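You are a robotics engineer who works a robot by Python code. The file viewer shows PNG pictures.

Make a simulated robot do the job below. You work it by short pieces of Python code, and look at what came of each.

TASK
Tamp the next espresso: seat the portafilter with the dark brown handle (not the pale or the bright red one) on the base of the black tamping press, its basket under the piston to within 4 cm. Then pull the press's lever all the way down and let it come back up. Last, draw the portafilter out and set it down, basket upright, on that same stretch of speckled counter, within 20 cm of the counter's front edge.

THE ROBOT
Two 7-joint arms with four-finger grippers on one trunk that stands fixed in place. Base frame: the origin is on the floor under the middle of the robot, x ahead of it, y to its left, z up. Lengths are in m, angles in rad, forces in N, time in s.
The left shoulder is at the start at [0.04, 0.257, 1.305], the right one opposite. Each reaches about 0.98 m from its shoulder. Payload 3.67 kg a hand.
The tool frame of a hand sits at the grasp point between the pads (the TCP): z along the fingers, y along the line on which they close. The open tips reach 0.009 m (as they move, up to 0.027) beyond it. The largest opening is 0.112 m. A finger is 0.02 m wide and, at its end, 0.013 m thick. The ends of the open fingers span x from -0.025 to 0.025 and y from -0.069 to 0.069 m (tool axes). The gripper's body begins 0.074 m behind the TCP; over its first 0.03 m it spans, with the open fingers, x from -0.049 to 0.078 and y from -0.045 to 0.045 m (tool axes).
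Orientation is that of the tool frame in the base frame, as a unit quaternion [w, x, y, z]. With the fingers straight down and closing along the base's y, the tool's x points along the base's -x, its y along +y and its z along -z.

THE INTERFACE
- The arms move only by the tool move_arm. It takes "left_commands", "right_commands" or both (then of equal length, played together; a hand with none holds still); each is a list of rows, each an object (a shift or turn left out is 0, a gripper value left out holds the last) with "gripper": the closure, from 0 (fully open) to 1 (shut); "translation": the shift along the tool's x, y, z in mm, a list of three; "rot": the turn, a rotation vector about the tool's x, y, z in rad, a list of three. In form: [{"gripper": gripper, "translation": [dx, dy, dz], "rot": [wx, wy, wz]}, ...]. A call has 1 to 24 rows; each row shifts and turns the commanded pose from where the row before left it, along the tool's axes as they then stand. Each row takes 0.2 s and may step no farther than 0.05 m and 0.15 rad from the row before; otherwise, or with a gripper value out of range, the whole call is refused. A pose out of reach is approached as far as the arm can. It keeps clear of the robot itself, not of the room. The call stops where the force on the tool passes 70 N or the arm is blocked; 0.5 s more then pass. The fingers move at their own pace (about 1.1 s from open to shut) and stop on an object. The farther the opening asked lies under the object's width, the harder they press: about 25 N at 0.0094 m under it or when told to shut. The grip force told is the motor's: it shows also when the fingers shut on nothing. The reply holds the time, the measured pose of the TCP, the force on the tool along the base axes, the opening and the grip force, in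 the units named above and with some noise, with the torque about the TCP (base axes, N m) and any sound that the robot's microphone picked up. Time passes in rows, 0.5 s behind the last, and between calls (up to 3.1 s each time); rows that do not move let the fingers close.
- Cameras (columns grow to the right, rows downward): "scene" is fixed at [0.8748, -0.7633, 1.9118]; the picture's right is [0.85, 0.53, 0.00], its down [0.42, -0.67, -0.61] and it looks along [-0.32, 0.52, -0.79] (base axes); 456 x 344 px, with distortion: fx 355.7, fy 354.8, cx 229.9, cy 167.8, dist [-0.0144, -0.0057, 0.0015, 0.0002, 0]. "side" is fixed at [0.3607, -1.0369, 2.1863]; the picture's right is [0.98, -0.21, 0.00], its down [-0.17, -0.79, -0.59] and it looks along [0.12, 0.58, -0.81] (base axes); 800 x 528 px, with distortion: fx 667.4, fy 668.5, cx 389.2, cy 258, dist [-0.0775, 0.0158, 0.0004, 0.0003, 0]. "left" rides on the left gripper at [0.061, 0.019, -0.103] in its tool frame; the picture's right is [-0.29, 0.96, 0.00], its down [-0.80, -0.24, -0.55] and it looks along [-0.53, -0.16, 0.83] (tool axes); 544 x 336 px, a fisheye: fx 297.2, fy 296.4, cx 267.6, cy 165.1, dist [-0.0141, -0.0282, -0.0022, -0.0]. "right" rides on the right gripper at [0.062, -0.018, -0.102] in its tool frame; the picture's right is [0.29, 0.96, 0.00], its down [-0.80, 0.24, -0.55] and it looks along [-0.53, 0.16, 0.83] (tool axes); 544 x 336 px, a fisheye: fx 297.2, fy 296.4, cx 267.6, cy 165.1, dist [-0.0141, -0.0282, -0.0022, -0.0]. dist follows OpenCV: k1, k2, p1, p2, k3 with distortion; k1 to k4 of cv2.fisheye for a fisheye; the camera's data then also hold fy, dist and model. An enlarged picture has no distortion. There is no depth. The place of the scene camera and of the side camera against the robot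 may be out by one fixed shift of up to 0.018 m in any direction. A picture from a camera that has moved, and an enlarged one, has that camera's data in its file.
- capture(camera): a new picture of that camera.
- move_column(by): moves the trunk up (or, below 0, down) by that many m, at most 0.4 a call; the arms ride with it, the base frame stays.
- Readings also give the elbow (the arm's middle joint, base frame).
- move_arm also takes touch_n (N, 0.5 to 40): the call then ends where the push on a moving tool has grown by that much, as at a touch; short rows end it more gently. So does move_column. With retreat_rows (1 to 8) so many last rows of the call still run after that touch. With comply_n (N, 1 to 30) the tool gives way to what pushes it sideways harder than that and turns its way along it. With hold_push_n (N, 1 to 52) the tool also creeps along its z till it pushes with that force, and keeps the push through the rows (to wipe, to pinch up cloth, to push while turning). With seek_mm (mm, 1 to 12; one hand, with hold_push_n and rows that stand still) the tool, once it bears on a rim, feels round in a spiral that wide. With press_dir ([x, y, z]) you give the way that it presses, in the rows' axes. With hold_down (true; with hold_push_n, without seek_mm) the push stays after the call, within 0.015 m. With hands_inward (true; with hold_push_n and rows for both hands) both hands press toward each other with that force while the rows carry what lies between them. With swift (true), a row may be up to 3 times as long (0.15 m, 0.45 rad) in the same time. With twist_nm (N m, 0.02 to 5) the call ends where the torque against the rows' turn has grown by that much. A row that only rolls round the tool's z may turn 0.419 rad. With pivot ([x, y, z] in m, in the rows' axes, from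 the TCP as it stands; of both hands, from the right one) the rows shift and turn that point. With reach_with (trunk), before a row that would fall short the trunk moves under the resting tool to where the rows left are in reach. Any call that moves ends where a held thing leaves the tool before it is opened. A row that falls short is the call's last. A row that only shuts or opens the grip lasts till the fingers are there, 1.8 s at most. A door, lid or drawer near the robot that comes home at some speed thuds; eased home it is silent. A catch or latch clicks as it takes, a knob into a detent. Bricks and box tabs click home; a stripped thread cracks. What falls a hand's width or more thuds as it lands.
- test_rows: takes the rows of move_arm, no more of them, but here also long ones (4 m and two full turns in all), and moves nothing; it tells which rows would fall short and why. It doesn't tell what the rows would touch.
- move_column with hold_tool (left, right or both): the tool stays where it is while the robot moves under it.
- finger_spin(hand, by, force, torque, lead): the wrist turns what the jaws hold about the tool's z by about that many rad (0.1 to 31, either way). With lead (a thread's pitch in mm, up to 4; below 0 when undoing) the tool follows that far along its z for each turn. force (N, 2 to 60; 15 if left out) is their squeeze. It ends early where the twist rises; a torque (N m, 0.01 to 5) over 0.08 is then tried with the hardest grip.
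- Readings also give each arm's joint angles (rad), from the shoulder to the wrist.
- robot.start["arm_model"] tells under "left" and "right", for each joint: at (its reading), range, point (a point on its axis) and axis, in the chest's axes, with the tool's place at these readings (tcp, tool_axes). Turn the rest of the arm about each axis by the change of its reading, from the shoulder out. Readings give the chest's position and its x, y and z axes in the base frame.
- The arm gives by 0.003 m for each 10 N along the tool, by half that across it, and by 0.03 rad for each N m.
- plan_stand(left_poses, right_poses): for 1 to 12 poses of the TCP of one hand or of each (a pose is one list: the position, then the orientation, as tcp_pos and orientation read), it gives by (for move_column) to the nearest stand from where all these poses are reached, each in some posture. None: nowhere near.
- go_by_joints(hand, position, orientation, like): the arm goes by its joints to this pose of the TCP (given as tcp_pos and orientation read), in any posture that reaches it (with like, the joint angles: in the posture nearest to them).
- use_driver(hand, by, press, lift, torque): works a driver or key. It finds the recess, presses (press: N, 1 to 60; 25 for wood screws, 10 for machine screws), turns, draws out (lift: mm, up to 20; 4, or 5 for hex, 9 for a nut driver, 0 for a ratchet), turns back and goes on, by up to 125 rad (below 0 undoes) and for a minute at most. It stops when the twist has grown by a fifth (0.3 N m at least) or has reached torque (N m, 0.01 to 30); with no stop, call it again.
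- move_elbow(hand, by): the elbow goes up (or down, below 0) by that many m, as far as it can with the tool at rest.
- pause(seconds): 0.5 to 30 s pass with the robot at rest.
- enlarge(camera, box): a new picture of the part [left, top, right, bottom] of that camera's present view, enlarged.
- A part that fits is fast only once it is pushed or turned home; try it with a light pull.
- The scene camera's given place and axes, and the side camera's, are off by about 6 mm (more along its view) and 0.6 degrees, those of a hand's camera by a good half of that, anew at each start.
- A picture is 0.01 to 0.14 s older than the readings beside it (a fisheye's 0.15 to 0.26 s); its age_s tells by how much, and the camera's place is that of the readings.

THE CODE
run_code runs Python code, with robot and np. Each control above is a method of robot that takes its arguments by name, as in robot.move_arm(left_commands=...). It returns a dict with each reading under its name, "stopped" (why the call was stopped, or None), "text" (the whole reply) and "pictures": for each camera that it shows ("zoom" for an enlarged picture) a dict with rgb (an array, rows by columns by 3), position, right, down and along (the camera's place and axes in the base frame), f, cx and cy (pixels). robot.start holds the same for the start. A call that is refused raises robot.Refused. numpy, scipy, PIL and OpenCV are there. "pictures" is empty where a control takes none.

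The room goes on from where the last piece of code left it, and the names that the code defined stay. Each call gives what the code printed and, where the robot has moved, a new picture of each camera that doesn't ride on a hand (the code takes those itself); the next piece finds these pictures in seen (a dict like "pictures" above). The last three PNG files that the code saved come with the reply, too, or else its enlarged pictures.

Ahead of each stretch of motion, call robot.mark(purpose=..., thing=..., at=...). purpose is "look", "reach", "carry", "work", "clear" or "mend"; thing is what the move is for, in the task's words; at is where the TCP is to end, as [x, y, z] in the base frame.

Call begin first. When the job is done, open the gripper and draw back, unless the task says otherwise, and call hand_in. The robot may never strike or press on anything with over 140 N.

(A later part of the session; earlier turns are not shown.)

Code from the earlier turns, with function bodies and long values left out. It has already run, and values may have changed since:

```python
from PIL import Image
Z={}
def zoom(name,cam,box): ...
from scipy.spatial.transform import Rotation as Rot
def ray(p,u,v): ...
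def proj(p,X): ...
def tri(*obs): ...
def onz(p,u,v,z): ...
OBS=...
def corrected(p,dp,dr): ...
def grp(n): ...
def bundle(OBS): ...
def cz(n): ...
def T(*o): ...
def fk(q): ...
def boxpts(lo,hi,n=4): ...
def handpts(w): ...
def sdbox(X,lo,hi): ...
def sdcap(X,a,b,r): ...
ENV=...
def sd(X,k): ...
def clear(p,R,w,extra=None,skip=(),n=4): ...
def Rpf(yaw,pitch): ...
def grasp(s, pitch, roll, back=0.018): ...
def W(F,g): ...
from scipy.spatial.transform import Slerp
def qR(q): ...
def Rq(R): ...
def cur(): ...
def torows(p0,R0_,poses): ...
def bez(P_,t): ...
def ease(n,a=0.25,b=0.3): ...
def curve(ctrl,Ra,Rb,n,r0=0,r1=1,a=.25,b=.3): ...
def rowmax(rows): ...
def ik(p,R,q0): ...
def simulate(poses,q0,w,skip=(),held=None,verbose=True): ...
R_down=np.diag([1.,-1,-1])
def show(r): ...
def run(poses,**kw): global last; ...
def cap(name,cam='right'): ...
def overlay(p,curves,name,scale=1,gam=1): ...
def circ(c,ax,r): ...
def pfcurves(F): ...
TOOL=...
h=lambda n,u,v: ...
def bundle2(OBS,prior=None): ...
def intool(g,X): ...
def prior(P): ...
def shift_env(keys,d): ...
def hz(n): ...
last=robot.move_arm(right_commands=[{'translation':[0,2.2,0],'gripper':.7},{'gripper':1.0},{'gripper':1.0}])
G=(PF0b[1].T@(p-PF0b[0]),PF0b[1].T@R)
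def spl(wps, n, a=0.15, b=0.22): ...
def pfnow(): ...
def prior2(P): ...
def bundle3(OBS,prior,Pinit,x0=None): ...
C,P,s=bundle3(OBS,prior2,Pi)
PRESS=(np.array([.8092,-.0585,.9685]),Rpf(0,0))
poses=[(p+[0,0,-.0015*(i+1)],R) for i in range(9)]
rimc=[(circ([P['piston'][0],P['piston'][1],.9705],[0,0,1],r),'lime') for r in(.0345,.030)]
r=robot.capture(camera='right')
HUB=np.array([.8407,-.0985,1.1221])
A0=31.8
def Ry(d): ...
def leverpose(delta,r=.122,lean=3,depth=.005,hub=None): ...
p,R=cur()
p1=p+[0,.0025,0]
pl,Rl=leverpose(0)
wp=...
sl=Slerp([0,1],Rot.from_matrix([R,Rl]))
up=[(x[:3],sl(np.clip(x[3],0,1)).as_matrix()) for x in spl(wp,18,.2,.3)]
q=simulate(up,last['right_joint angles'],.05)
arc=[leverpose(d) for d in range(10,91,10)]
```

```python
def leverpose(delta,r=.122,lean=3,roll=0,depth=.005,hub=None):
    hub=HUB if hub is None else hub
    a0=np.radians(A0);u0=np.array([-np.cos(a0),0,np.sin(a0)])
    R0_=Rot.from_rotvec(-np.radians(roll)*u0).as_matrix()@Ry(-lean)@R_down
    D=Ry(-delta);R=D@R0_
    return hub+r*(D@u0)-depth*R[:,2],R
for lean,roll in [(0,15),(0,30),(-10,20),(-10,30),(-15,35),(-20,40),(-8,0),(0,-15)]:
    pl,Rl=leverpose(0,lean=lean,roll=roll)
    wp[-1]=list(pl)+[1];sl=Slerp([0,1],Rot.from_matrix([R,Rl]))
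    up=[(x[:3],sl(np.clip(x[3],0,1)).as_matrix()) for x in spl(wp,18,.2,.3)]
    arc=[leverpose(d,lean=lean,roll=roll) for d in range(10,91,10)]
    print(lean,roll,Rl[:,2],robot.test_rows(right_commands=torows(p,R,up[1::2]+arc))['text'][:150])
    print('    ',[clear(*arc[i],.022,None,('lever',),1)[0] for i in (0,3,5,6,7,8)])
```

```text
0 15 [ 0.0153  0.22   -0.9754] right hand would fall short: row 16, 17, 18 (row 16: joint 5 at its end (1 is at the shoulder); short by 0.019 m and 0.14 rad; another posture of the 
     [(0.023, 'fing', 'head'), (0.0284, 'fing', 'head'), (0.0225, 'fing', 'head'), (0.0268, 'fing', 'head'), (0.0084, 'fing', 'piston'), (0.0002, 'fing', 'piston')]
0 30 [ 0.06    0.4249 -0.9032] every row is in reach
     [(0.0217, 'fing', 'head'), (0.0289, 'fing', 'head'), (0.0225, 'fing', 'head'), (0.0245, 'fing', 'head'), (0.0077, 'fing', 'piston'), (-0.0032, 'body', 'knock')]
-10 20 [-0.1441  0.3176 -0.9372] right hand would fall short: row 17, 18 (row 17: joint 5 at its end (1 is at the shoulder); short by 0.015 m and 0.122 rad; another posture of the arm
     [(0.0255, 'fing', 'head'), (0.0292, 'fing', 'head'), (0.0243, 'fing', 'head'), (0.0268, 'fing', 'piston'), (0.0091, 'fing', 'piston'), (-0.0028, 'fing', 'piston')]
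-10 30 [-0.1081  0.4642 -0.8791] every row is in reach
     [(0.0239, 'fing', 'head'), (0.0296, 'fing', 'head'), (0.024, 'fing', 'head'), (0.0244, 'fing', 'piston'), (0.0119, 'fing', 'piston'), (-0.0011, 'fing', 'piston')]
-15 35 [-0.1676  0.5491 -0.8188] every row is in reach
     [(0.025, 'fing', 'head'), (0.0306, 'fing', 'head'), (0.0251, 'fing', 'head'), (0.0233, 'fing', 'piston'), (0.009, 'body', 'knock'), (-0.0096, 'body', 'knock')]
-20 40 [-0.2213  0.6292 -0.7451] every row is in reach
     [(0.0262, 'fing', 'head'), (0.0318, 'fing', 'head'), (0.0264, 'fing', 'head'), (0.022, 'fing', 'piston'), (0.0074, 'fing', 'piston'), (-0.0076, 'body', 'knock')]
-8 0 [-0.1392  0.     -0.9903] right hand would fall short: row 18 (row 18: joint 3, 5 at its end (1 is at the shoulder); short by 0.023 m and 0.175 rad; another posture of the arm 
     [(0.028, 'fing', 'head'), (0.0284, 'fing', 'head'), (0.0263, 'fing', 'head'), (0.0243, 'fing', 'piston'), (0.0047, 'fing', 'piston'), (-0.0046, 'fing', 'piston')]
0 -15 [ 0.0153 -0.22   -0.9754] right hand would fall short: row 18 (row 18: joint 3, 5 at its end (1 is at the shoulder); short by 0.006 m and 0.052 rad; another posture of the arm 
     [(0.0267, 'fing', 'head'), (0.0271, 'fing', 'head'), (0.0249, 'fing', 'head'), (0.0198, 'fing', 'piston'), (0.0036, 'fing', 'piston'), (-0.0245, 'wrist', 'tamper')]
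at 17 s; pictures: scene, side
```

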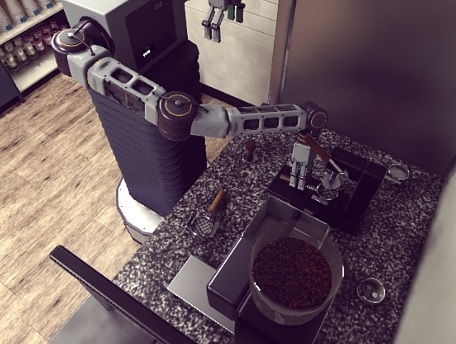

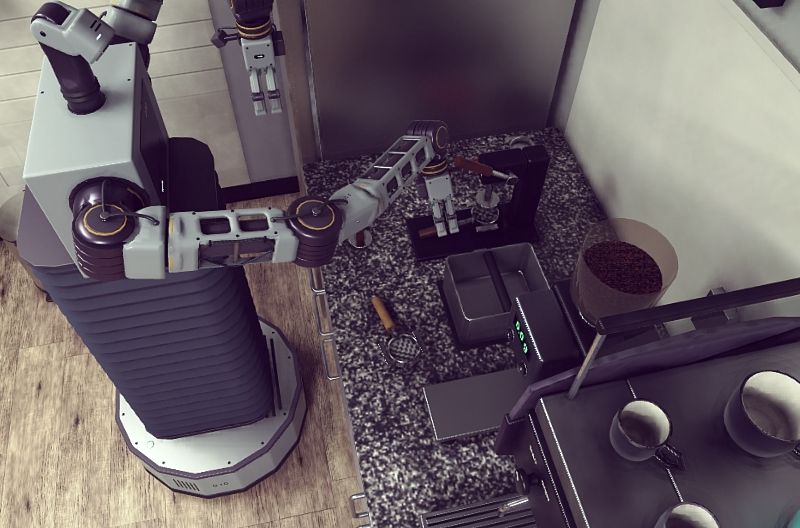

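```python
LP=dict(lean=-10,roll=30,r=.122)
pl,Rl=leverpose(0,**LP);print(pl,Rl)
wp=[list(p1)+[0],list(p1-.035*R[:,2]+[-.006,0,0])+[0],[.655,-.034,1.06,.12],[.615,-.07,1.14,.5],[.632,-.11,1.205,.9],[.687,-.110,1.215,1],list(pl)+[1]]
sl=Slerp([0,1],Rot.from_matrix([R,Rl]))
up=[(x[:3],sl(np.clip(x[3],0,1)).as_matrix()) for x in spl(wp,19,.2,.3)]
print(rowmax(torows(p1,R,up)))
q=simulate(up,last['right_joint angles'],.05)
arc=[leverpose(d,**LP) for d in range(10,91,10)]
simulate(arc,q,.022,skip=('lever',))
print(robot.test_rows(right_commands=torows(p,R,up[::2]+arc))['text'])
```

```text
[ 0.7376 -0.1008  1.1908] [[ 0.9586 -0.2635 -0.1081]
 [-0.1857 -0.866   0.4642]
 [-0.2159 -0.4249 -0.8791]]
(np.float64(27.99313531633902), np.float64(0.13201154370271584))
0 [ 0.712 -0.049  0.961] [ 1.34  0.01 -1.54  0.8  -2.13  1.6   0.87] err0.000 elb [ 0.38 -0.23  1.23] [(0.0059, 'fing', 'pbase'), (0.0137, 'fing', 'pfh')]
1 [ 0.708 -0.044  0.973] [ 1.36  0.02 -1.54  0.83 -2.12  1.63  0.88] err0.000 elb [ 0.38 -0.23  1.23] [(0.0157, 'fing', 'pfh'), (0.018, 'fing', 'pbase')]
2 [ 0.701 -0.038  0.991] [ 1.37  0.03 -1.53  0.89 -2.11  1.67  0.91] err0.000 elb [ 0.38 -0.24  1.24] [(0.0269, 'cam', 'head'), (0.0271, 'fing', 'pfh')]
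3 [ 0.689 -0.033  1.013] [ 1.39  0.07 -1.5   0.98 -2.09  1.71  0.94] err0.000 elb [ 0.39 -0.25  1.24] [(0.0345, 'cam', 'head'), (0.0471, 'fing', 'pfh')]
4 [ 0.673 -0.031  1.036] [ 1.41  0.12 -1.47  1.08 -2.06  1.76  0.99] err0.000 elb [ 0.39 -0.27  1.25] [(0.0428, 'cam', 'head'), (0.0654, 'body', 'lever')]
5 [ 0.656 -0.034  1.058] [ 1.42  0.18 -1.42  1.19 -2.01  1.79  1.03] err0.000 elb [ 0.39 -0.29  1.25] [(0.0517, 'cam', 'head'), (0.0598, 'body', 'lever')]
6 [ 0.641 -0.04   1.081] [ 1.42  0.25 -1.37  1.29 -1.96  1.82  1.06] err0.000 elb [ 0.38 -0.31  1.26] [(0.0555, 'body', 'lever'), (0.0619, 'cam', 'lever')]
7 [ 0.628 -0.049  1.103] [ 1.41  0.32 -1.3   1.37 -1.89  1.83  1.09] err0.000 elb [ 0.38 -0.34  1.26] [(0.0405, 'cam', 'lever'), (0.0567, 'body', 'lever')]
8 [ 0.618 -0.062  1.127] [ 1.39  0.39 -1.22  1.43 -1.81  1.83  1.11] err0.000 elb [ 0.37 -0.36  1.26] [(0.0236, 'cam', 'lever'), (0.0608, 'body', 'lever')]
9 [ 0.614 -0.076  1.15 ] [ 1.37  0.45 -1.14  1.46 -1.72  1.82  1.11] err0.000 elb [ 0.36 -0.39  1.25] [(0.0273, 'cam', 'lever'), (0.0636, 'body', 'lever')]
10 [ 0.614 -0.092  1.174] [ 1.36  0.5  -1.06  1.46 -1.63  1.8   1.1 ] err0.000 elb [ 0.36 -0.4   1.25] [(0.0463, 'cam', 'lever'), (0.0591, 'fing', 'lever')]
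11 [ 0.623 -0.105  1.196] [ 1.35  0.53 -0.99  1.41 -1.55  1.79  1.07] err0.000 elb [ 0.35 -0.41  1.25] [(0.0482, 'fing', 'lever'), (0.0689, 'cam', 'lever')]
12 [ 0.645 -0.112  1.212] [ 1.36  0.5  -0.95  1.29 -1.5   1.79  1.02] err0.000 elb [ 0.36 -0.41  1.26] [(0.0307, 'fing', 'lever'), (0.0793, 'body', 'lever')]
13 [ 0.671 -0.112  1.216] [ 1.39  0.45 -0.95  1.15 -1.5   1.78  0.95] err0.000 elb [ 0.37 -0.39  1.26] [(0.0108, 'fing', 'lever'), (0.078, 'body', 'lever')]
14 [ 0.694 -0.109  1.213] [ 1.42  0.39 -0.96  1.01 -1.52  1.78  0.89] err0.000 elb [ 0.37 -0.37  1.27] [(0.0073, 'fing', 'lever'), (0.0722, 'fing', 'head')]
15 [ 0.711 -0.106  1.207] [ 1.45  0.33 -0.97  0.9  -1.54  1.77  0.83] err0.000 elb [ 0.38 -0.35  1.28] [(0.0102, 'fing', 'lever'), (0.0543, 'fing', 'head')]
16 [ 0.724 -0.104  1.2  ] [ 1.46  0.29 -0.99  0.81 -1.55  1.76  0.78] err0.000 elb [ 0.38 -0.33  1.29] [(0.0117, 'fing', 'lever'), (0.0401, 'fing', 'head')]
17 [ 0.732 -0.102  1.194] [ 1.48  0.26 -0.99  0.73 -1.56  1.75  0.74] err0.000 elb [ 0.39 -0.32  1.29] [(0.0111, 'fing', 'lever'), (0.03, 'fing', 'head')]
18 [ 0.738 -0.101  1.191] [ 1.49  0.23 -1.    0.69 -1.56  1.75  0.71] err0.000 elb [ 0.39 -0.31  1.29] [(0.0101, 'fing', 'lever'), (0.0239, 'fing', 'head')]
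0 [ 0.727 -0.101  1.172] [ 1.37  0.4  -0.99  1.05 -1.61  1.59  0.79] err0.000 elb [ 0.37 -0.37  1.25] [(0.0239, 'fing', 'head'), (0.0708, 'fing', 'rod')]
1 [ 0.72  -0.101  1.151] [ 1.28  0.51 -0.99  1.28 -1.69  1.43  0.81] err0.000 elb [ 0.35 -0.41  1.23] [(0.0287, 'fing', 'head'), (0.0645, 'fing', 'rod')]
2 [ 0.717 -0.101  1.13 ] [ 1.19  0.6  -1.01  1.46 -1.8   1.26  0.83] err0.000 elb [ 0.33 -0.43  1.21] [(0.031, 'fing', 'head'), (0.0585, 'fing', 'rod')]
3 [ 0.718 -0.101  1.108] [ 1.11  0.67 -1.02  1.58 -1.94  1.08  0.84] err0.000 elb [ 0.31 -0.45  1.19] [(0.0296, 'fing', 'head'), (0.0533, 'fing', 'rod')]
4 [ 0.722 -0.101  1.087] [ 1.03  0.71 -1.04  1.66 -2.1   0.89  0.86] err0.000 elb [ 0.29 -0.47  1.17] [(0.0254, 'fing', 'head'), (0.0491, 'fing', 'rod')]
5 [ 0.73  -0.101  1.067] [ 0.95  0.73 -1.06  1.68 -2.31  0.71  0.9 ] err0.000 elb [ 0.28 -0.47  1.15] [(0.024, 'fing', 'head'), (0.0423, 'fing', 'piston')]
6 [ 0.741 -0.101  1.049] [ 0.85  0.71 -1.04  1.66 -2.56  0.53  0.96] err0.000 elb [ 0.26 -0.47  1.13] [(0.0244, 'fing', 'piston'), (0.0275, 'fing', 'head')]
7 [ 0.755 -0.101  1.032] [ 0.73  0.65 -0.95  1.59 -2.84  0.37  1.01] err0.000 elb [ 0.25 -0.45  1.1 ] [(0.0119, 'fing', 'piston'), (0.0123, 'body', 'knock')]
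8 [ 0.772 -0.101  1.019] [ 0.54  0.47 -0.7   1.47 -2.84  0.19  0.65] err0.000 elb [ 0.23 -0.4   1.04] [(-0.0011, 'fing', 'piston'), (-0.001, 'body', 'knock')]
every row is in reach
at 17 s; pictures: scene, side
```

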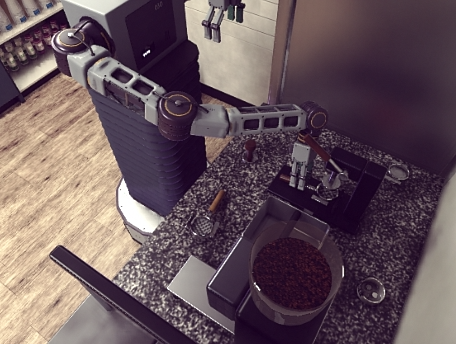

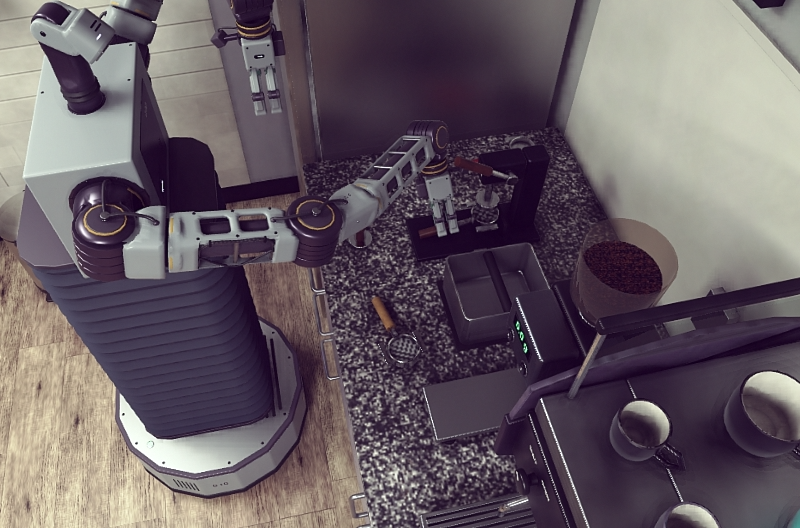

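```python
p,R=cur()
robot.mark(purpose='carry',thing='portafilter with the dark brown handle',at=(p+[0,.0025,-.0005]).tolist())
run([(p+[0,.0025,-.0003],R)])
robot.mark(purpose='clear',thing='portafilter with the dark brown handle',at=(p+[0,.0025,-.0005]).tolist())
last=robot.move_arm(right_commands=[{'gripper':.58}]);show(last)
zoom('s_h7','side',[440,175,545,244]);overlay(cz('s_h7'),rimc+[(circ(P['piston'],[0,0,1],.027),'yellow')],'s_h7',1,.7)
zoom('c_h7','scene',[295,160,365,213]);overlay(cz('c_h7'),rimc+[(circ(P['piston'],[0,0,1],.027),'yellow')],'c_h7',2,.7)
cap('r7_full');TOOL['r7']=cur()
```

```text
stopped None t 17.5 tcp [0.7148, -0.0526, 0.9538] F [-0.3, -0.3, -4.3] M [0.03, 0.3, 0.0] w 0.0214 gf 25.0 
 q [1.335, 0.038, -1.548, 0.846, -2.131, 1.602, 0.89] elb [0.3822, -0.2374, 1.225] chest [0.0069, 0.0016, 1.3059]
 err [ 0.0005 -0.0003 -0.0005] [ 0.0093 -0.0214 -0.1121]
stopped None t 18.3 tcp [0.7149, -0.0522, 0.955] F [0.1, -1.1, 1.1] M [0.04, 0.03, 0.03] w 0.0467 gf 0.0 
 q [1.337, 0.031, -1.548, 0.836, -2.129, 1.602, 0.885] elb [0.3825, -0.235, 1.2239] chest [0.0069, 0.0005, 1.3071]
s_h7 (525, 800, 3) 5048.7 -384.8 630.5
c_h7 (347, 456, 3) 2309.0 -422.8 52.1
at 18 s; pictures: scene, side, s_h7.png, c_h7.png, r7_full.png
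```

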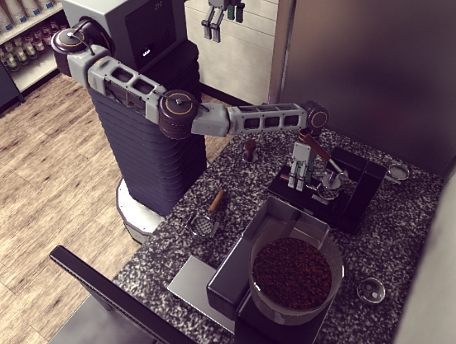

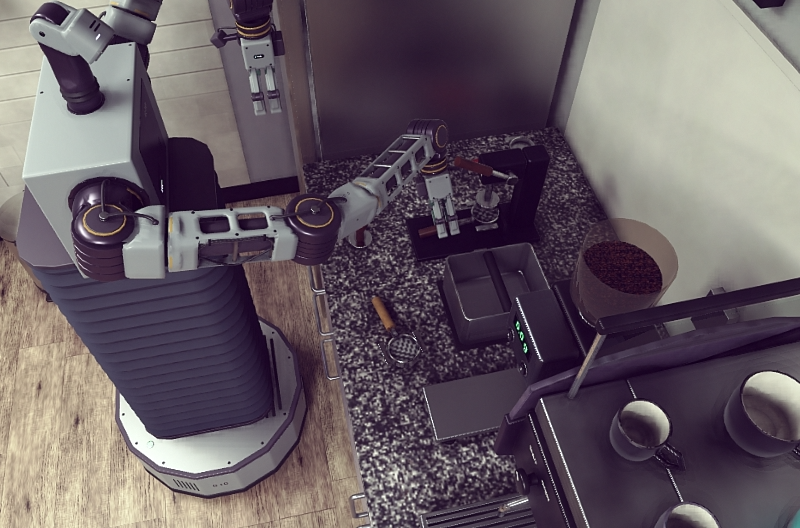

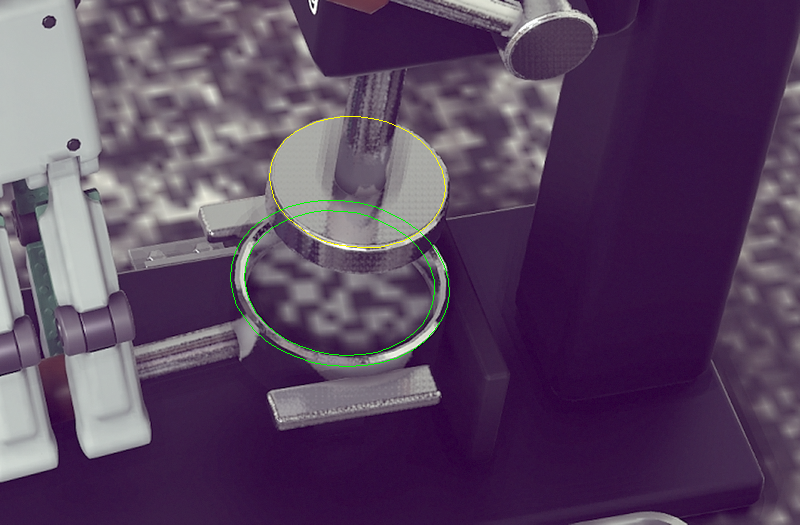

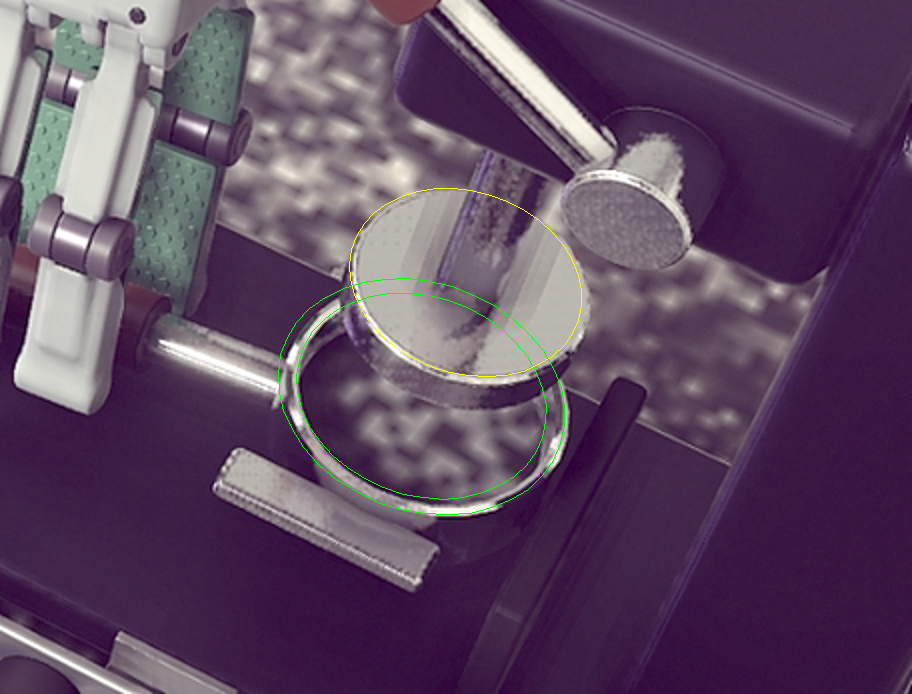

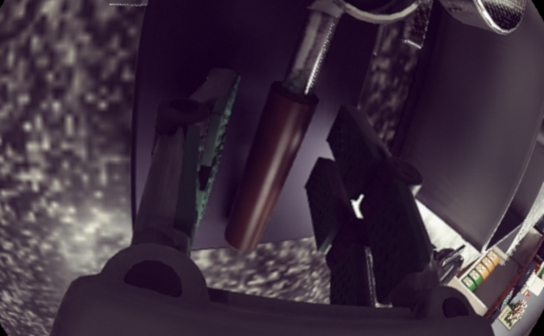

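```python
p1,R=cur()
wp=[list(p1)+[0],list(p1-.035*R[:,2]+[-.006,0,0])+[0],[.653,-.034,1.06,.12],[.612,-.07,1.14,.5],[.628,-.11,1.212,.9],[.685,-.109,1.226,1],list(pl)+[1]]
sl=Slerp([0,1],Rot.from_matrix([R,Rl]))
up=[(x[:3],sl(np.clip(x[3],0,1)).as_matrix()) for x in spl(wp,19,.2,.3)]
print(rowmax(torows(p1,R,up)),sorted([clear(*e,.06,None,(),1)[0] for e in up[3:]])[:3])
up=[(a_,b_,.58 if i<4 else .45) for i,(a_,b_) in enumerate(up)]
robot.mark(purpose='reach',thing="the press's lever",at=pl.tolist())
run(up)
TOOL['r8']=cur();cap('r8_full')
def levcurves(delta,hub=None):
    hub=HUB if hub is None else hub
    a=np.radians(A0-delta);u=np.array([-np.cos(a),0,np.sin(a)])
    return [(circ(hub+.152*u,u,.011),'cyan'),(circ(hub+.067*u,u,.011),'cyan'),(np.linspace(hub,hub+.152*u,12),'cyan')]
zoom('r8_a','right',[150,10,430,290]);overlay(hz('r8_a'),levcurves(0),'r8_a',2,.6)
```

```text
(np.float64(29.200989011122562), np.float64(0.1299775002643224)) [(0.0151, 'fing', 'lever'), (0.0154, 'fing', 'lever'), (0.0155, 'fing', 'lever')]
stopped None t 22.6 tcp [0.7384, -0.1024, 1.1901] F [0.5, 0.4, 0.1] M [-0.01, -0.04, -0.02] w 0.0619 gf 0.0 
 q [1.499, 0.283, -1.07, 0.754, -1.487, 1.724, 0.742] elb [0.3871, -0.3258, 1.2971] chest [0.0065, 0.0002, 1.3048]
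 err [ 0.0008 -0.0016 -0.0007] [-0.1074  0.1404 -0.1158]
r8_a (544, 544, 3) 458.6 219.1 307.9
at 23 s; pictures: scene, side, r8_full.png, r8_a.png
```

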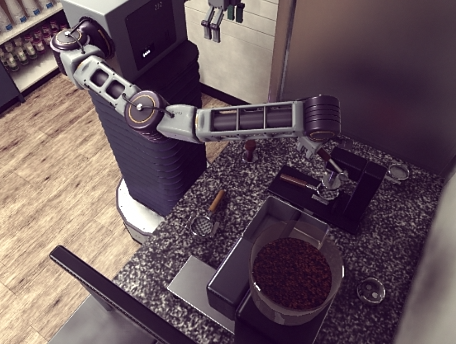

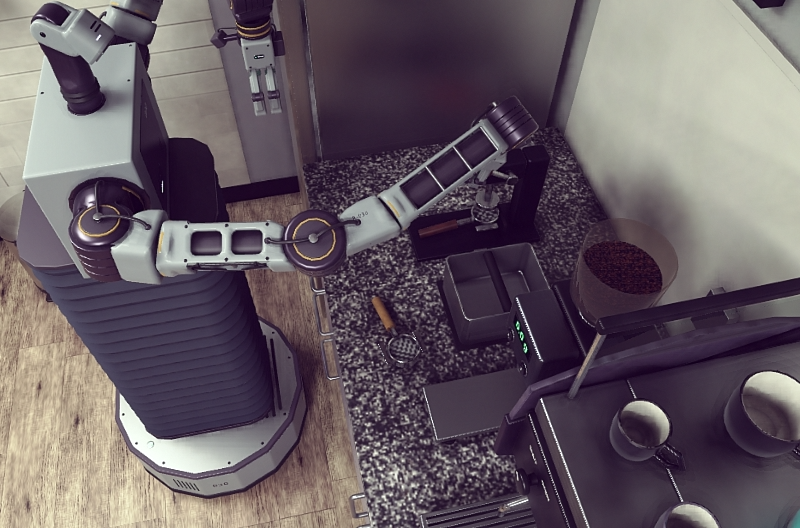

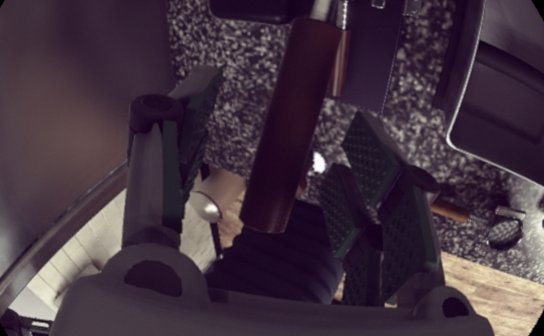

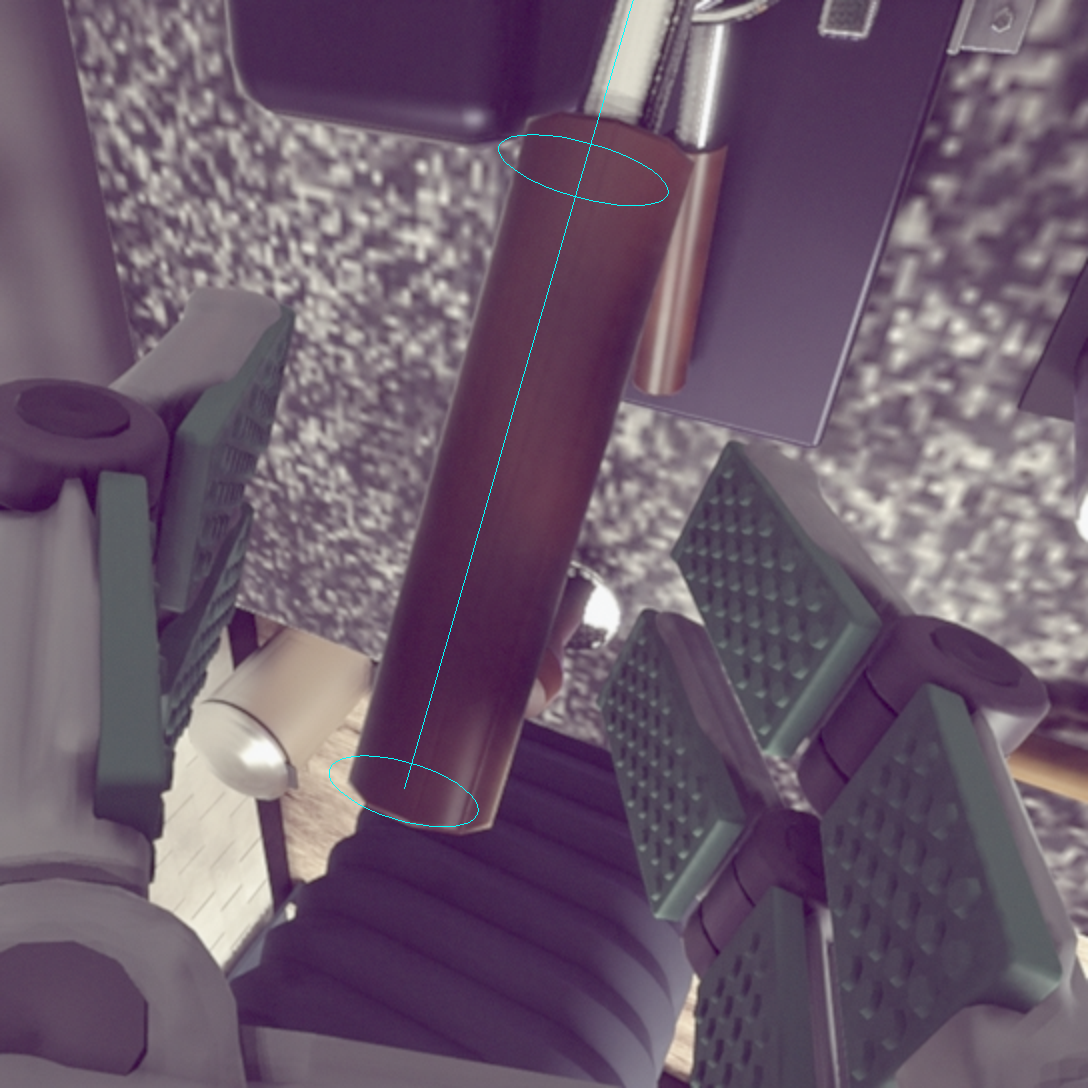

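```python
lt=tri((cz('s_lever'),106,190),(cz('c_lever'),65,47),(hz('r8_a'),*h('',423,793)[1:]))
ls=tri((cz('s_lever'),303,250),(cz('c_lever'),189,171),(hz('r8_a'),*h('',607,150)[1:]))
print(lt,ls,intool('r8',lt[0]),intool('r8',ls[0]))
for y in(-.099,-.101,-.103,-.105):
    out=[]
    for cam,u,v in [(cz('s_lever'),106,190),(cz('c_lever'),65,47),(hz('r8_a'),*h('',423,793)[1:]),(cz('s_lever'),303,250),(cz('c_lever'),189,171),(hz('r8_a'),*h('',607,150)[1:])]:
        o,d=ray(cam,u,v);out.append((o+d*(y-o[1])/d[1])[[0,2]])
    print(y,np.array(out).ravel())
for y in(-.105,-.108,-.111,-.114):
    print(y,[(lambda o,d:(o+d*(y-o[1])/d[1])[[0,2]])(*ray(cz(n),u,v)) for n,u,v in OBS['hub']])
```

```text
(array([ 0.7112, -0.0996,  1.2026]), array([0.0011, 0.001 , 0.0019])) (array([ 0.7868, -0.102 ,  1.1602]), array([0.0005, 0.0009, 0.0006])) [-0.0293 -0.0004 -0.0067] [ 0.0528 -0.0006  0.0212]
-0.099 [0.7106 1.2032 0.7115 1.2033 0.7057 1.1973 0.7883 1.156  0.786  1.1579
 0.7851 1.1504]
-0.101 [0.7098 1.2054 0.712  1.2055 0.711  1.2011 0.7874 1.1583 0.7863 1.1602
 0.7865 1.1565]
-0.103 [0.7091 1.2075 0.7126 1.2077 0.7163 1.2049 0.7865 1.1605 0.7866 1.1626
 0.788  1.1626]
-0.105 [0.7084 1.2097 0.7131 1.2099 0.7216 1.2088 0.7856 1.1628 0.7869 1.1649
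 0.7894 1.1687]
-0.105 [array([0.8408, 1.122 ]), array([0.8407, 1.1216])]
-0.108 [array([0.8392, 1.1255]), array([0.8409, 1.1253])]
-0.111 [array([0.8377, 1.129 ]), array([0.8411, 1.129 ])]
-0.114 [array([0.8362, 1.1325]), array([0.8413, 1.1326])]
at 23 s; pictures: none, as the robot has not moved
```

```python
HUB=np.array([.8398,-.102,1.128]);A0=31.0
robot.mark(purpose='reach',thing="the press's lever",at=list(cur()[0]))
last=robot.move_arm(right_commands=[{'gripper':1.0}]);show(last)
LV0=cur()
def arcpose(d,base=None,hub=None):
    hub=HUB if hub is None else hub; p,R=LV0 if base is None else base
    D=Ry(-d);return hub+D@(p-hub),D@R
def levforce():
    p,R=cur();e=(p-HUB)*[1,0,1];r=np.linalg.norm(e);e/=r;t=np.cross([0,1,0],e);F_=np.array(last['right_force'])
    d=-np.degrees(Rot.from_matrix(R@LV0[1].T).as_rotvec()[1])
    print(' delta %.1f ang %.1f r %.4f Ft(up) %.1f Fr %.1f Fy %.1f  torque about hub %.2f'%(d,np.degrees(np.arctan2(e[2],-e[0])),r,F_@t,F_@e,F_[1],(F_@t)*r+last['right_moment'][1]))
levforce()
robot.mark(purpose='work',thing="the press's lever",at=arcpose(60)[0].tolist())
run([arcpose(d) for d in (2,5,9,13,17,21,25,29,32)],touch_n=30);levforce()
TOOL['r9']=cur();cap('r9_full')
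zoom('s_h9','side',[420,130,570,229]);overlay(cz('s_h9'),levcurves(32),'s_h9',1,.7)
zoom('c_h9','scene',[275,130,385,213]);overlay(cz('c_h9'),levcurves(32),'c_h9',2,.7)
```

```text
stopped None t 23.3 tcp [0.7382, -0.1028, 1.1892] F [-1.5, -1.4, 0.1] M [0.03, -0.05, 0.03] w 0.0217 gf 24.4 
 q [1.497, 0.284, -1.072, 0.757, -1.487, 1.726, 0.744] elb [0.3847, -0.3291, 1.2974] chest [0.0061, -0.0005, 1.3053]
 delta -0.0 ang 31.1 r 0.1186 Ft(up) -0.7 Fr 1.3 Fy -1.4  torque about hub -0.13
stopped None t 26.4 tcp [0.7157, -0.1038, 1.1288] F [-11.0, -4.4, 3.8] M [0.0, 0.08, -0.42] w 0.0217 gf 25.3 
 q [1.23, 0.654, -1.087, 1.51, -1.78, 1.182, 0.866] elb [0.3245, -0.449, 1.2232] chest [0.003, -0.0016, 1.3061]
 err [-0.0055 -0.001   0.0027] [ 0.3181  0.133  -0.7133]
 delta 31.9 ang 0.4 r 0.1241 Ft(up) 3.7 Fr 11.0 Fy -4.4  torque about hub 0.54
s_h9 (525, 800, 3) 3502.6 -159.4 676.6
c_h9 (347, 456, 3) 1467.8 -186.0 158.5
at 26 s; pictures: scene, side, r9_full.png, s_h9.png, c_h9.png
```

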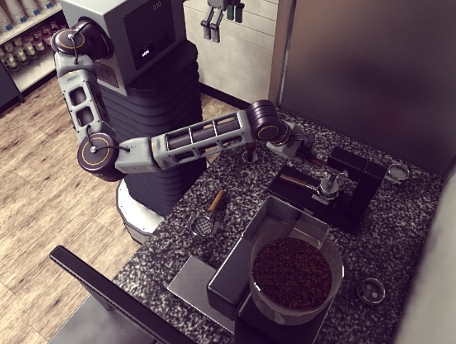

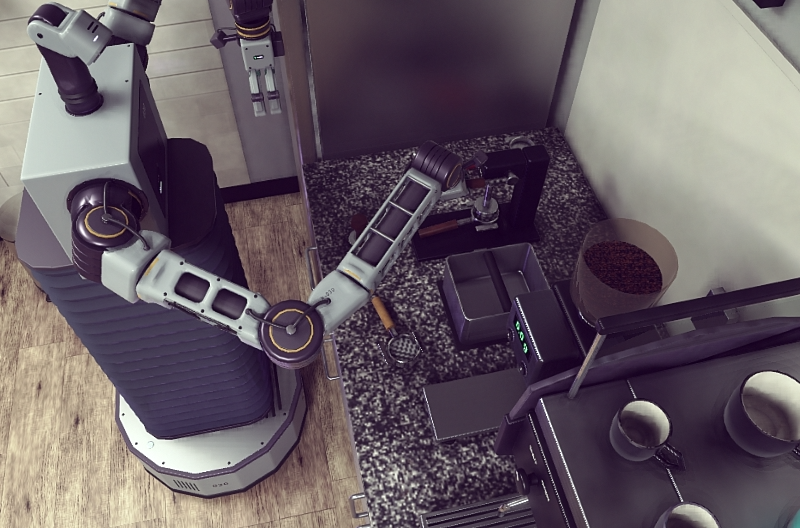

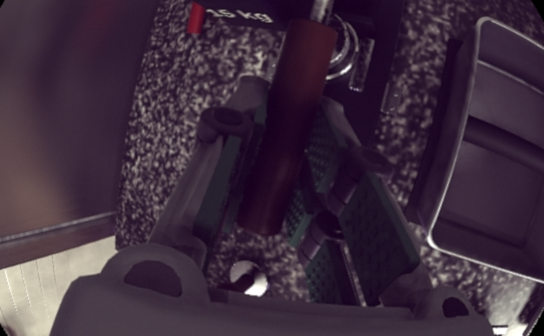

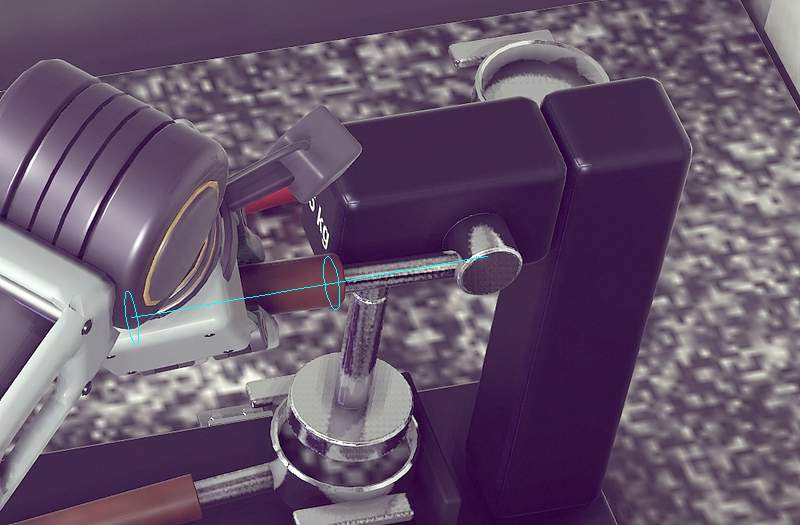

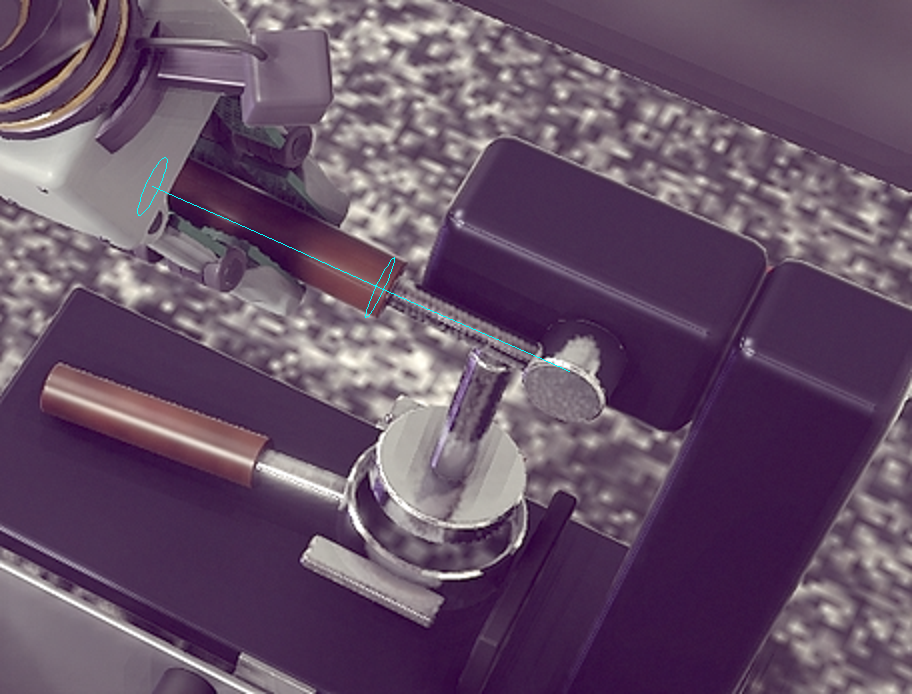

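```python
HUB2=np.array([.836,-.102,1.123])
B=cur()
ds=np.arange(3,43,3)
poses=[]
for i,d in enumerate(ds):
    k=min(1,(i+1)/3);b=(B[0]+k*np.array([-.004,-.001,0]),B[1])
    poses.append(arcpose(d,b,HUB2))
print([clear(*e,.022,None,('lever',),1)[0] for e in poses[8:]])
robot.mark(purpose='work',thing="the press's lever",at=poses[9][0].tolist())
run(poses,touch_n=16);levforce();print(last['text'][-300:])
TOOL['r10']=cur();cap('r10_full')
d=-np.degrees(Rot.from_matrix(cur()[1]@LV0[1].T).as_rotvec()[1])
zoom('s_h10','side',[420,140,570,239]);overlay(cz('s_h10'),levcurves(d),'s_h10',1,.7)
zoom('c_h10','scene',[275,135,385,218]);overlay(cz('c_h10'),levcurves(d),'c_h10',2,.7)
```

```text
[(0.028, 'fing', 'head'), (0.0277, 'fing', 'head'), (0.0278, 'fing', 'head'), (0.0282, 'fing', 'head'), (0.0292, 'fing', 'head'), (0.025, 'body', 'knock')]
stopped stopped in row 14 (right hand): the force on the tool changed by as much as was asked; the commanded pose now lies on the row's line, as far along as the tool got t 30.5 tcp [0.7315, -0.1015, 1.0603] F [-4.4, -0.4, 3.1] M [0.17, 0.24, -0.5] w 0.0217 gf 24.8 
 q [0.871, 0.752, -1.049, 1.728, -2.562, 0.578, 1.07] elb [0.261, -0.4743, 1.1418] chest [0.0039, -0.0014, 1.3046]
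 err [-0.0082  0.0033  0.0162] [ 1.864   6.3547 -1.0015]
 delta 67.5 ang -32.0 r 0.1277 Ft(up) 5.0 Fr 2.1 Fy -0.4  torque about hub 0.87
.427, 0.087]
chest position: [0.0039, -0.0014, 1.3046]
chest axes: [[1.0, 0.0001, -0.003], [-0.0001, 1.0, 0.0005], [0.003, -0.0005, 1.0]]
stopped in row 14 (right hand): the force on the tool changed by as much as was asked; the commanded pose now lies on the row's line, as far along as the tool got
s_h10 (525, 800, 3) 3508.6 -160.1 624.5
c_h10 (347, 456, 3) 1467.8 -186.0 137.7
at 30 s; pictures: scene, side, r10_full.png, s_h10.png, c_h10.png
```

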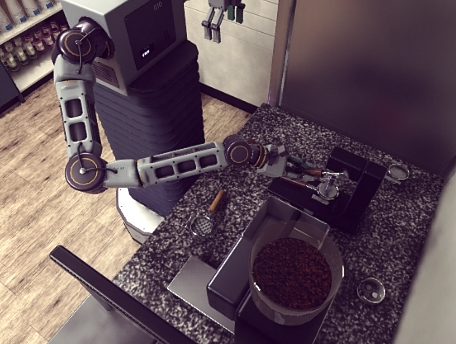

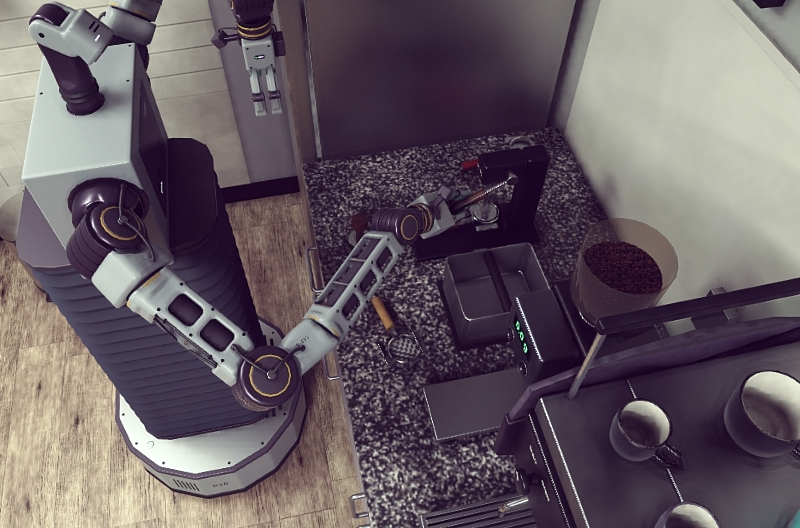

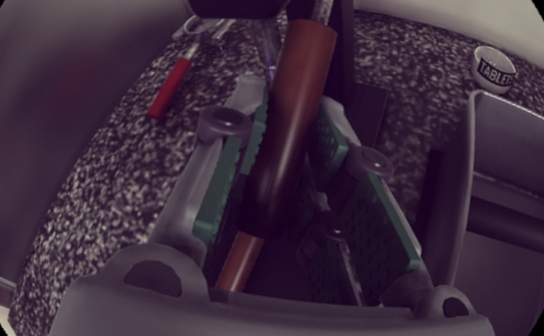

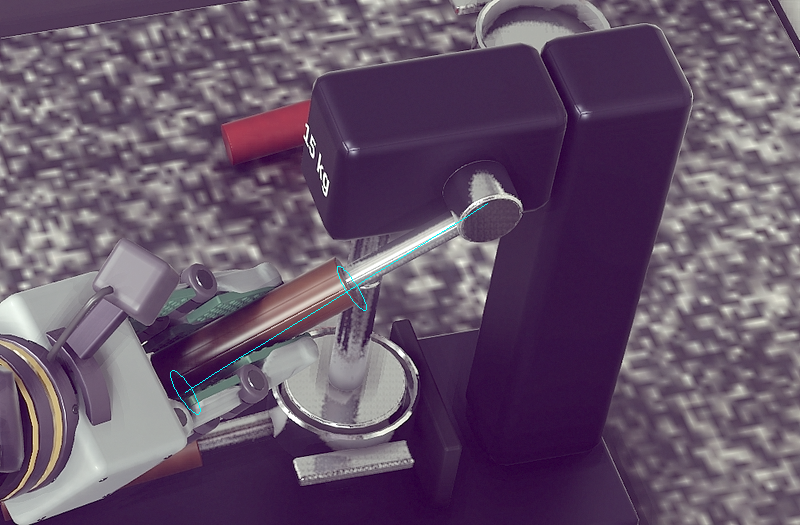

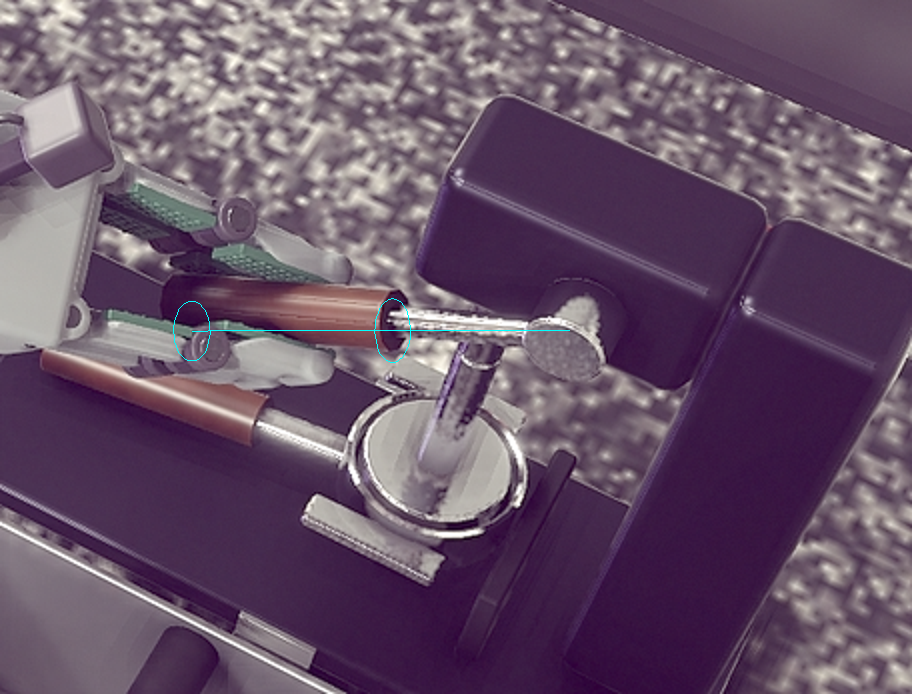

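```python
p,R=cur()
an=np.radians(-32);t_dn=np.array([-np.sin(an),0,-np.cos(an)]);print(t_dn)
robot.mark(purpose='work',thing="the press's lever",at=(p+.007*t_dn).tolist())
run([(p+k*t_dn,R) for k in(.0025,.005,.007)]);levforce()
zoom('s_h11','side',[420,140,570,239]);zoom('c_h11','scene',[275,135,385,218])
A_=Z['s_h10']['rgb'];B_=Z['s_h11']['rgb']
Image.fromarray(np.dstack([A_.mean(2),B_.mean(2),B_.mean(2)]).astype(np.uint8)[150:500,150:600]).resize((900,700),Image.BICUBIC).save('s_diff.png')
A_=Z['c_h10']['rgb'];B_=Z['c_h11']['rgb']
Image.fromarray(np.dstack([A_.mean(2),B_.mean(2),B_.mean(2)]).astype(np.uint8)[90:310,30:330]).resize((900,660),Image.BICUBIC).save('c_diff.png')
```

```text
[ 0.5299  0.     -0.848 ]
stopped None t 31.3 tcp [0.7315, -0.1018, 1.0579] F [-12.5, -1.3, 7.0] M [0.21, -0.09, -0.47] w 0.0217 gf 25.1 
 q [0.864, 0.747, -1.047, 1.716, -2.573, 0.562, 1.066] elb [0.2617, -0.4764, 1.138] chest [0.0015, -0.0012, 1.3064]
 err [-0.0037 -0.0003  0.0035] [ 0.2352 -0.5758  0.0837]
 delta 68.1 ang -32.9 r 0.1290 Ft(up) 12.7 Fr 6.7 Fy -1.3  torque about hub 1.54
s_h11 (525, 800, 3) 3508.6 -160.1 624.5
c_h11 (347, 456, 3) 1467.8 -186.0 137.7
at 31 s; pictures: scene, side, c_h11.png, s_diff.png, c_diff.png
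```

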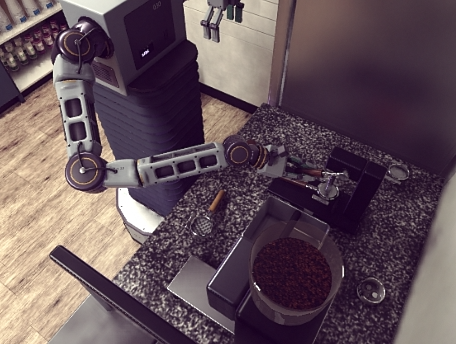

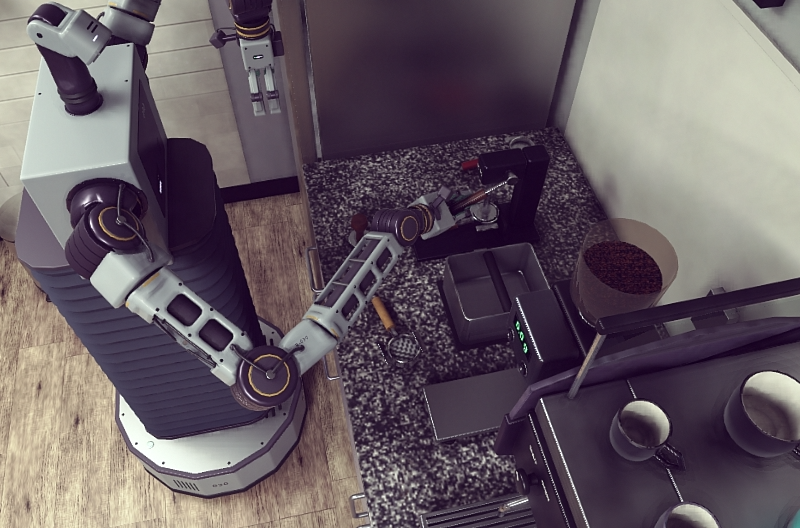

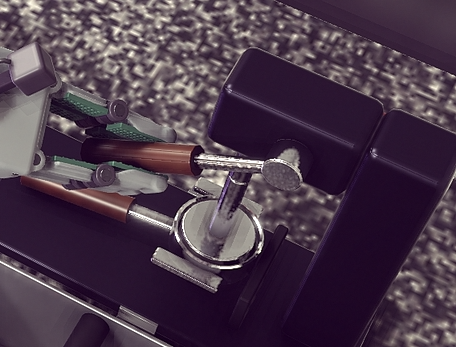

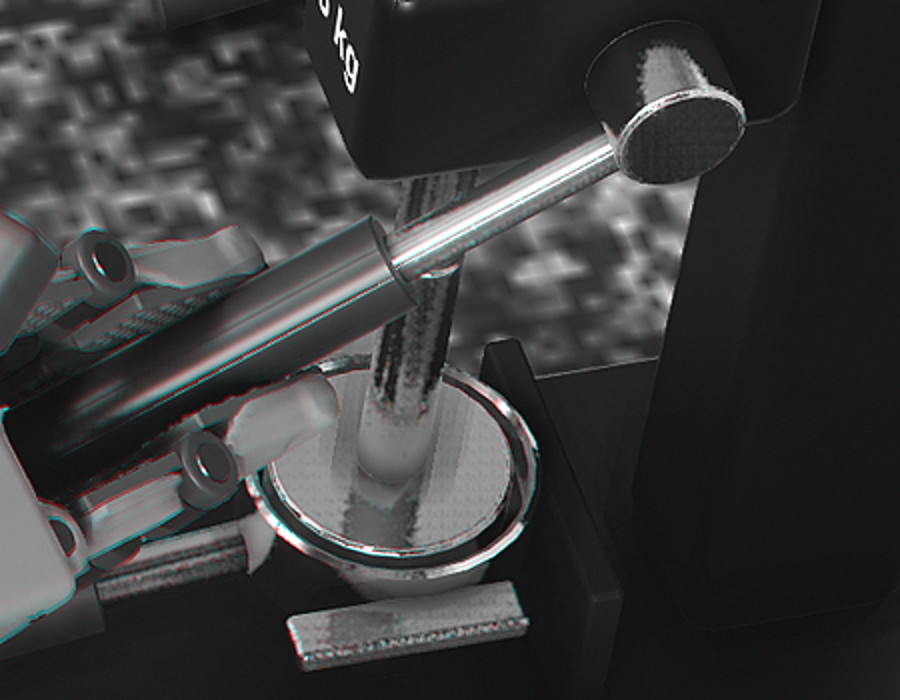

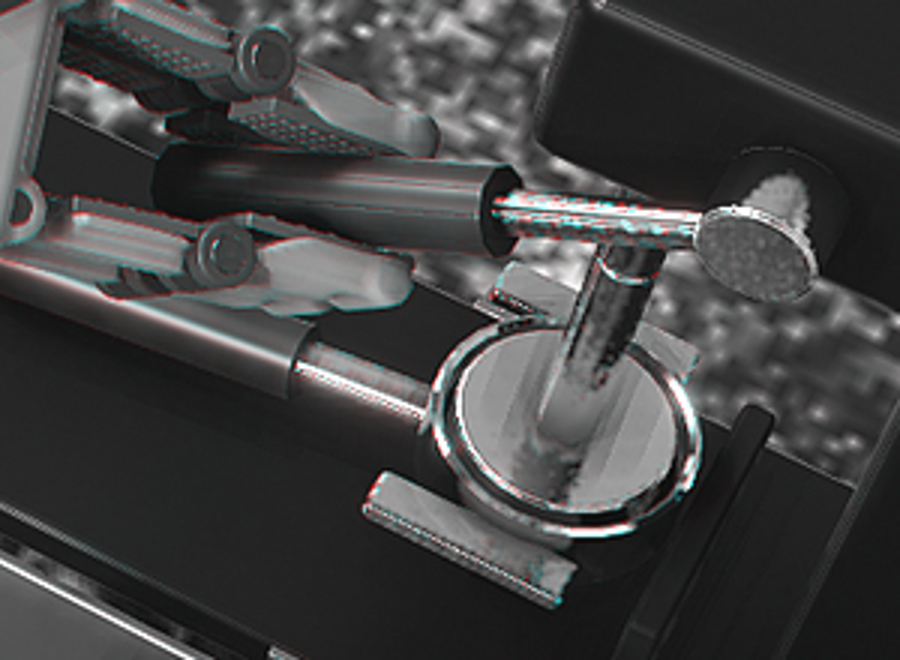

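```python
def ony(cam,u,v,y):
    o,d=ray(cam,u,v);return o+d*(y-o[1])/d[1]
def ang(p_,hub): return np.degrees(np.arctan2(p_[2]-hub[2],hub[0]-p_[0]))
for y in(-.100,-.102):
    hub=ony(cz('c_lever'),272,272,y-.006)
    a1=ony(cz('c_lever'),65,47,y);a2=ony(cz('c_lever'),189,171,y)
    b2=ony(cz('c_h11'),30+(500+.5)/3-.5,90+(210+.5)/3-.5,y);b1=ony(cz('c_h11'),30+(175+.5)/3-.5,90+(180+.5)/3-.5,y)
    print(hub,a1,a2,b1,b2,ang(a1,a2),ang(b1,b2))
print('piston top',T(('s_h11',150+392/2,150+460/2),('c_h11',30+565/3,90+420/3)))
print('rim',T(('s_h11',150+392/2,150+466/2),('c_h11',30+565/3,90+425/3)))
print('basket floor (brown, start)',T(('s_pf2',388,208+8),('c_pf2',254,157)))
```

```text
[ 0.8408 -0.106   1.1229] [ 0.7118 -0.1     1.2044] [ 0.7862 -0.1     1.1591] [ 0.7087 -0.1     1.0482] [ 0.7846 -0.1     1.0912] 31.361766297413517 -29.544766795306717
[ 0.8409 -0.108   1.1253] [ 0.7123 -0.102   1.2066] [ 0.7865 -0.102   1.1614] [ 0.7092 -0.102   1.0508] [ 0.7849 -0.102   1.0937] 31.361766297413407 -29.544766795306526
piston top (array([ 0.8109, -0.0576,  0.9711]), array([0.0001, 0.0001]))
rim (array([ 0.8114, -0.0572,  0.9685]), array([0.0001, 0.0001]))
basket floor (brown, start) (array([ 0.6405, -0.5473,  0.9811]), array([0.0007, 0.0007]))
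at 31 s; pictures: none, as the robot has not moved
```

```python
HUB3=np.array([.834,-.102,1.121])
p,R=cur()
# rows are relative to the commanded pose, which lies 7 mm beyond the stop
b=(p-.007*t_dn,R)
stop_meas=np.array([.7315,-.1015,1.0603]);off=b[0]-stop_meas
tot=64.0
poses=[(b[0],R)]
for s_ in ease(13,.2,.35):
    q_=arcpose(-tot*s_,(stop_meas,R),HUB3);poses.append((q_[0]+off,q_[1]))
print(poses[-1][0]-off,LV0[0],rowmax(torows(p,R,poses)))
robot.mark(purpose='work',thing="the press's lever",at=(poses[-1][0]-off).tolist())
run(poses);levforce()
```

```text
[ 0.7345 -0.1015  1.1865] [ 0.7382 -0.1028  1.1892] (np.float64(13.291072083133347), np.float64(0.11163053634917491))
stopped None t 34.6 tcp [0.7353, -0.1009, 1.187] F [-11.2, -4.9, 3.4] M [0.14, -0.01, 0.22] w 0.0217 gf 24.4 
 q [1.454, 0.339, -1.049, 0.894, -1.541, 1.662, 0.815] elb [0.3802, -0.3486, 1.2833] chest [0.0035, -0.0014, 1.3053]
 err [ 0.0045  0.0009 -0.0031] [-0.6219  0.1994  0.848 ]
 delta 3.9 ang 29.4 r 0.1200 Ft(up) -2.5 Fr 11.4 Fy -4.9  torque about hub -0.32
at 35 s; pictures: scene, side
```

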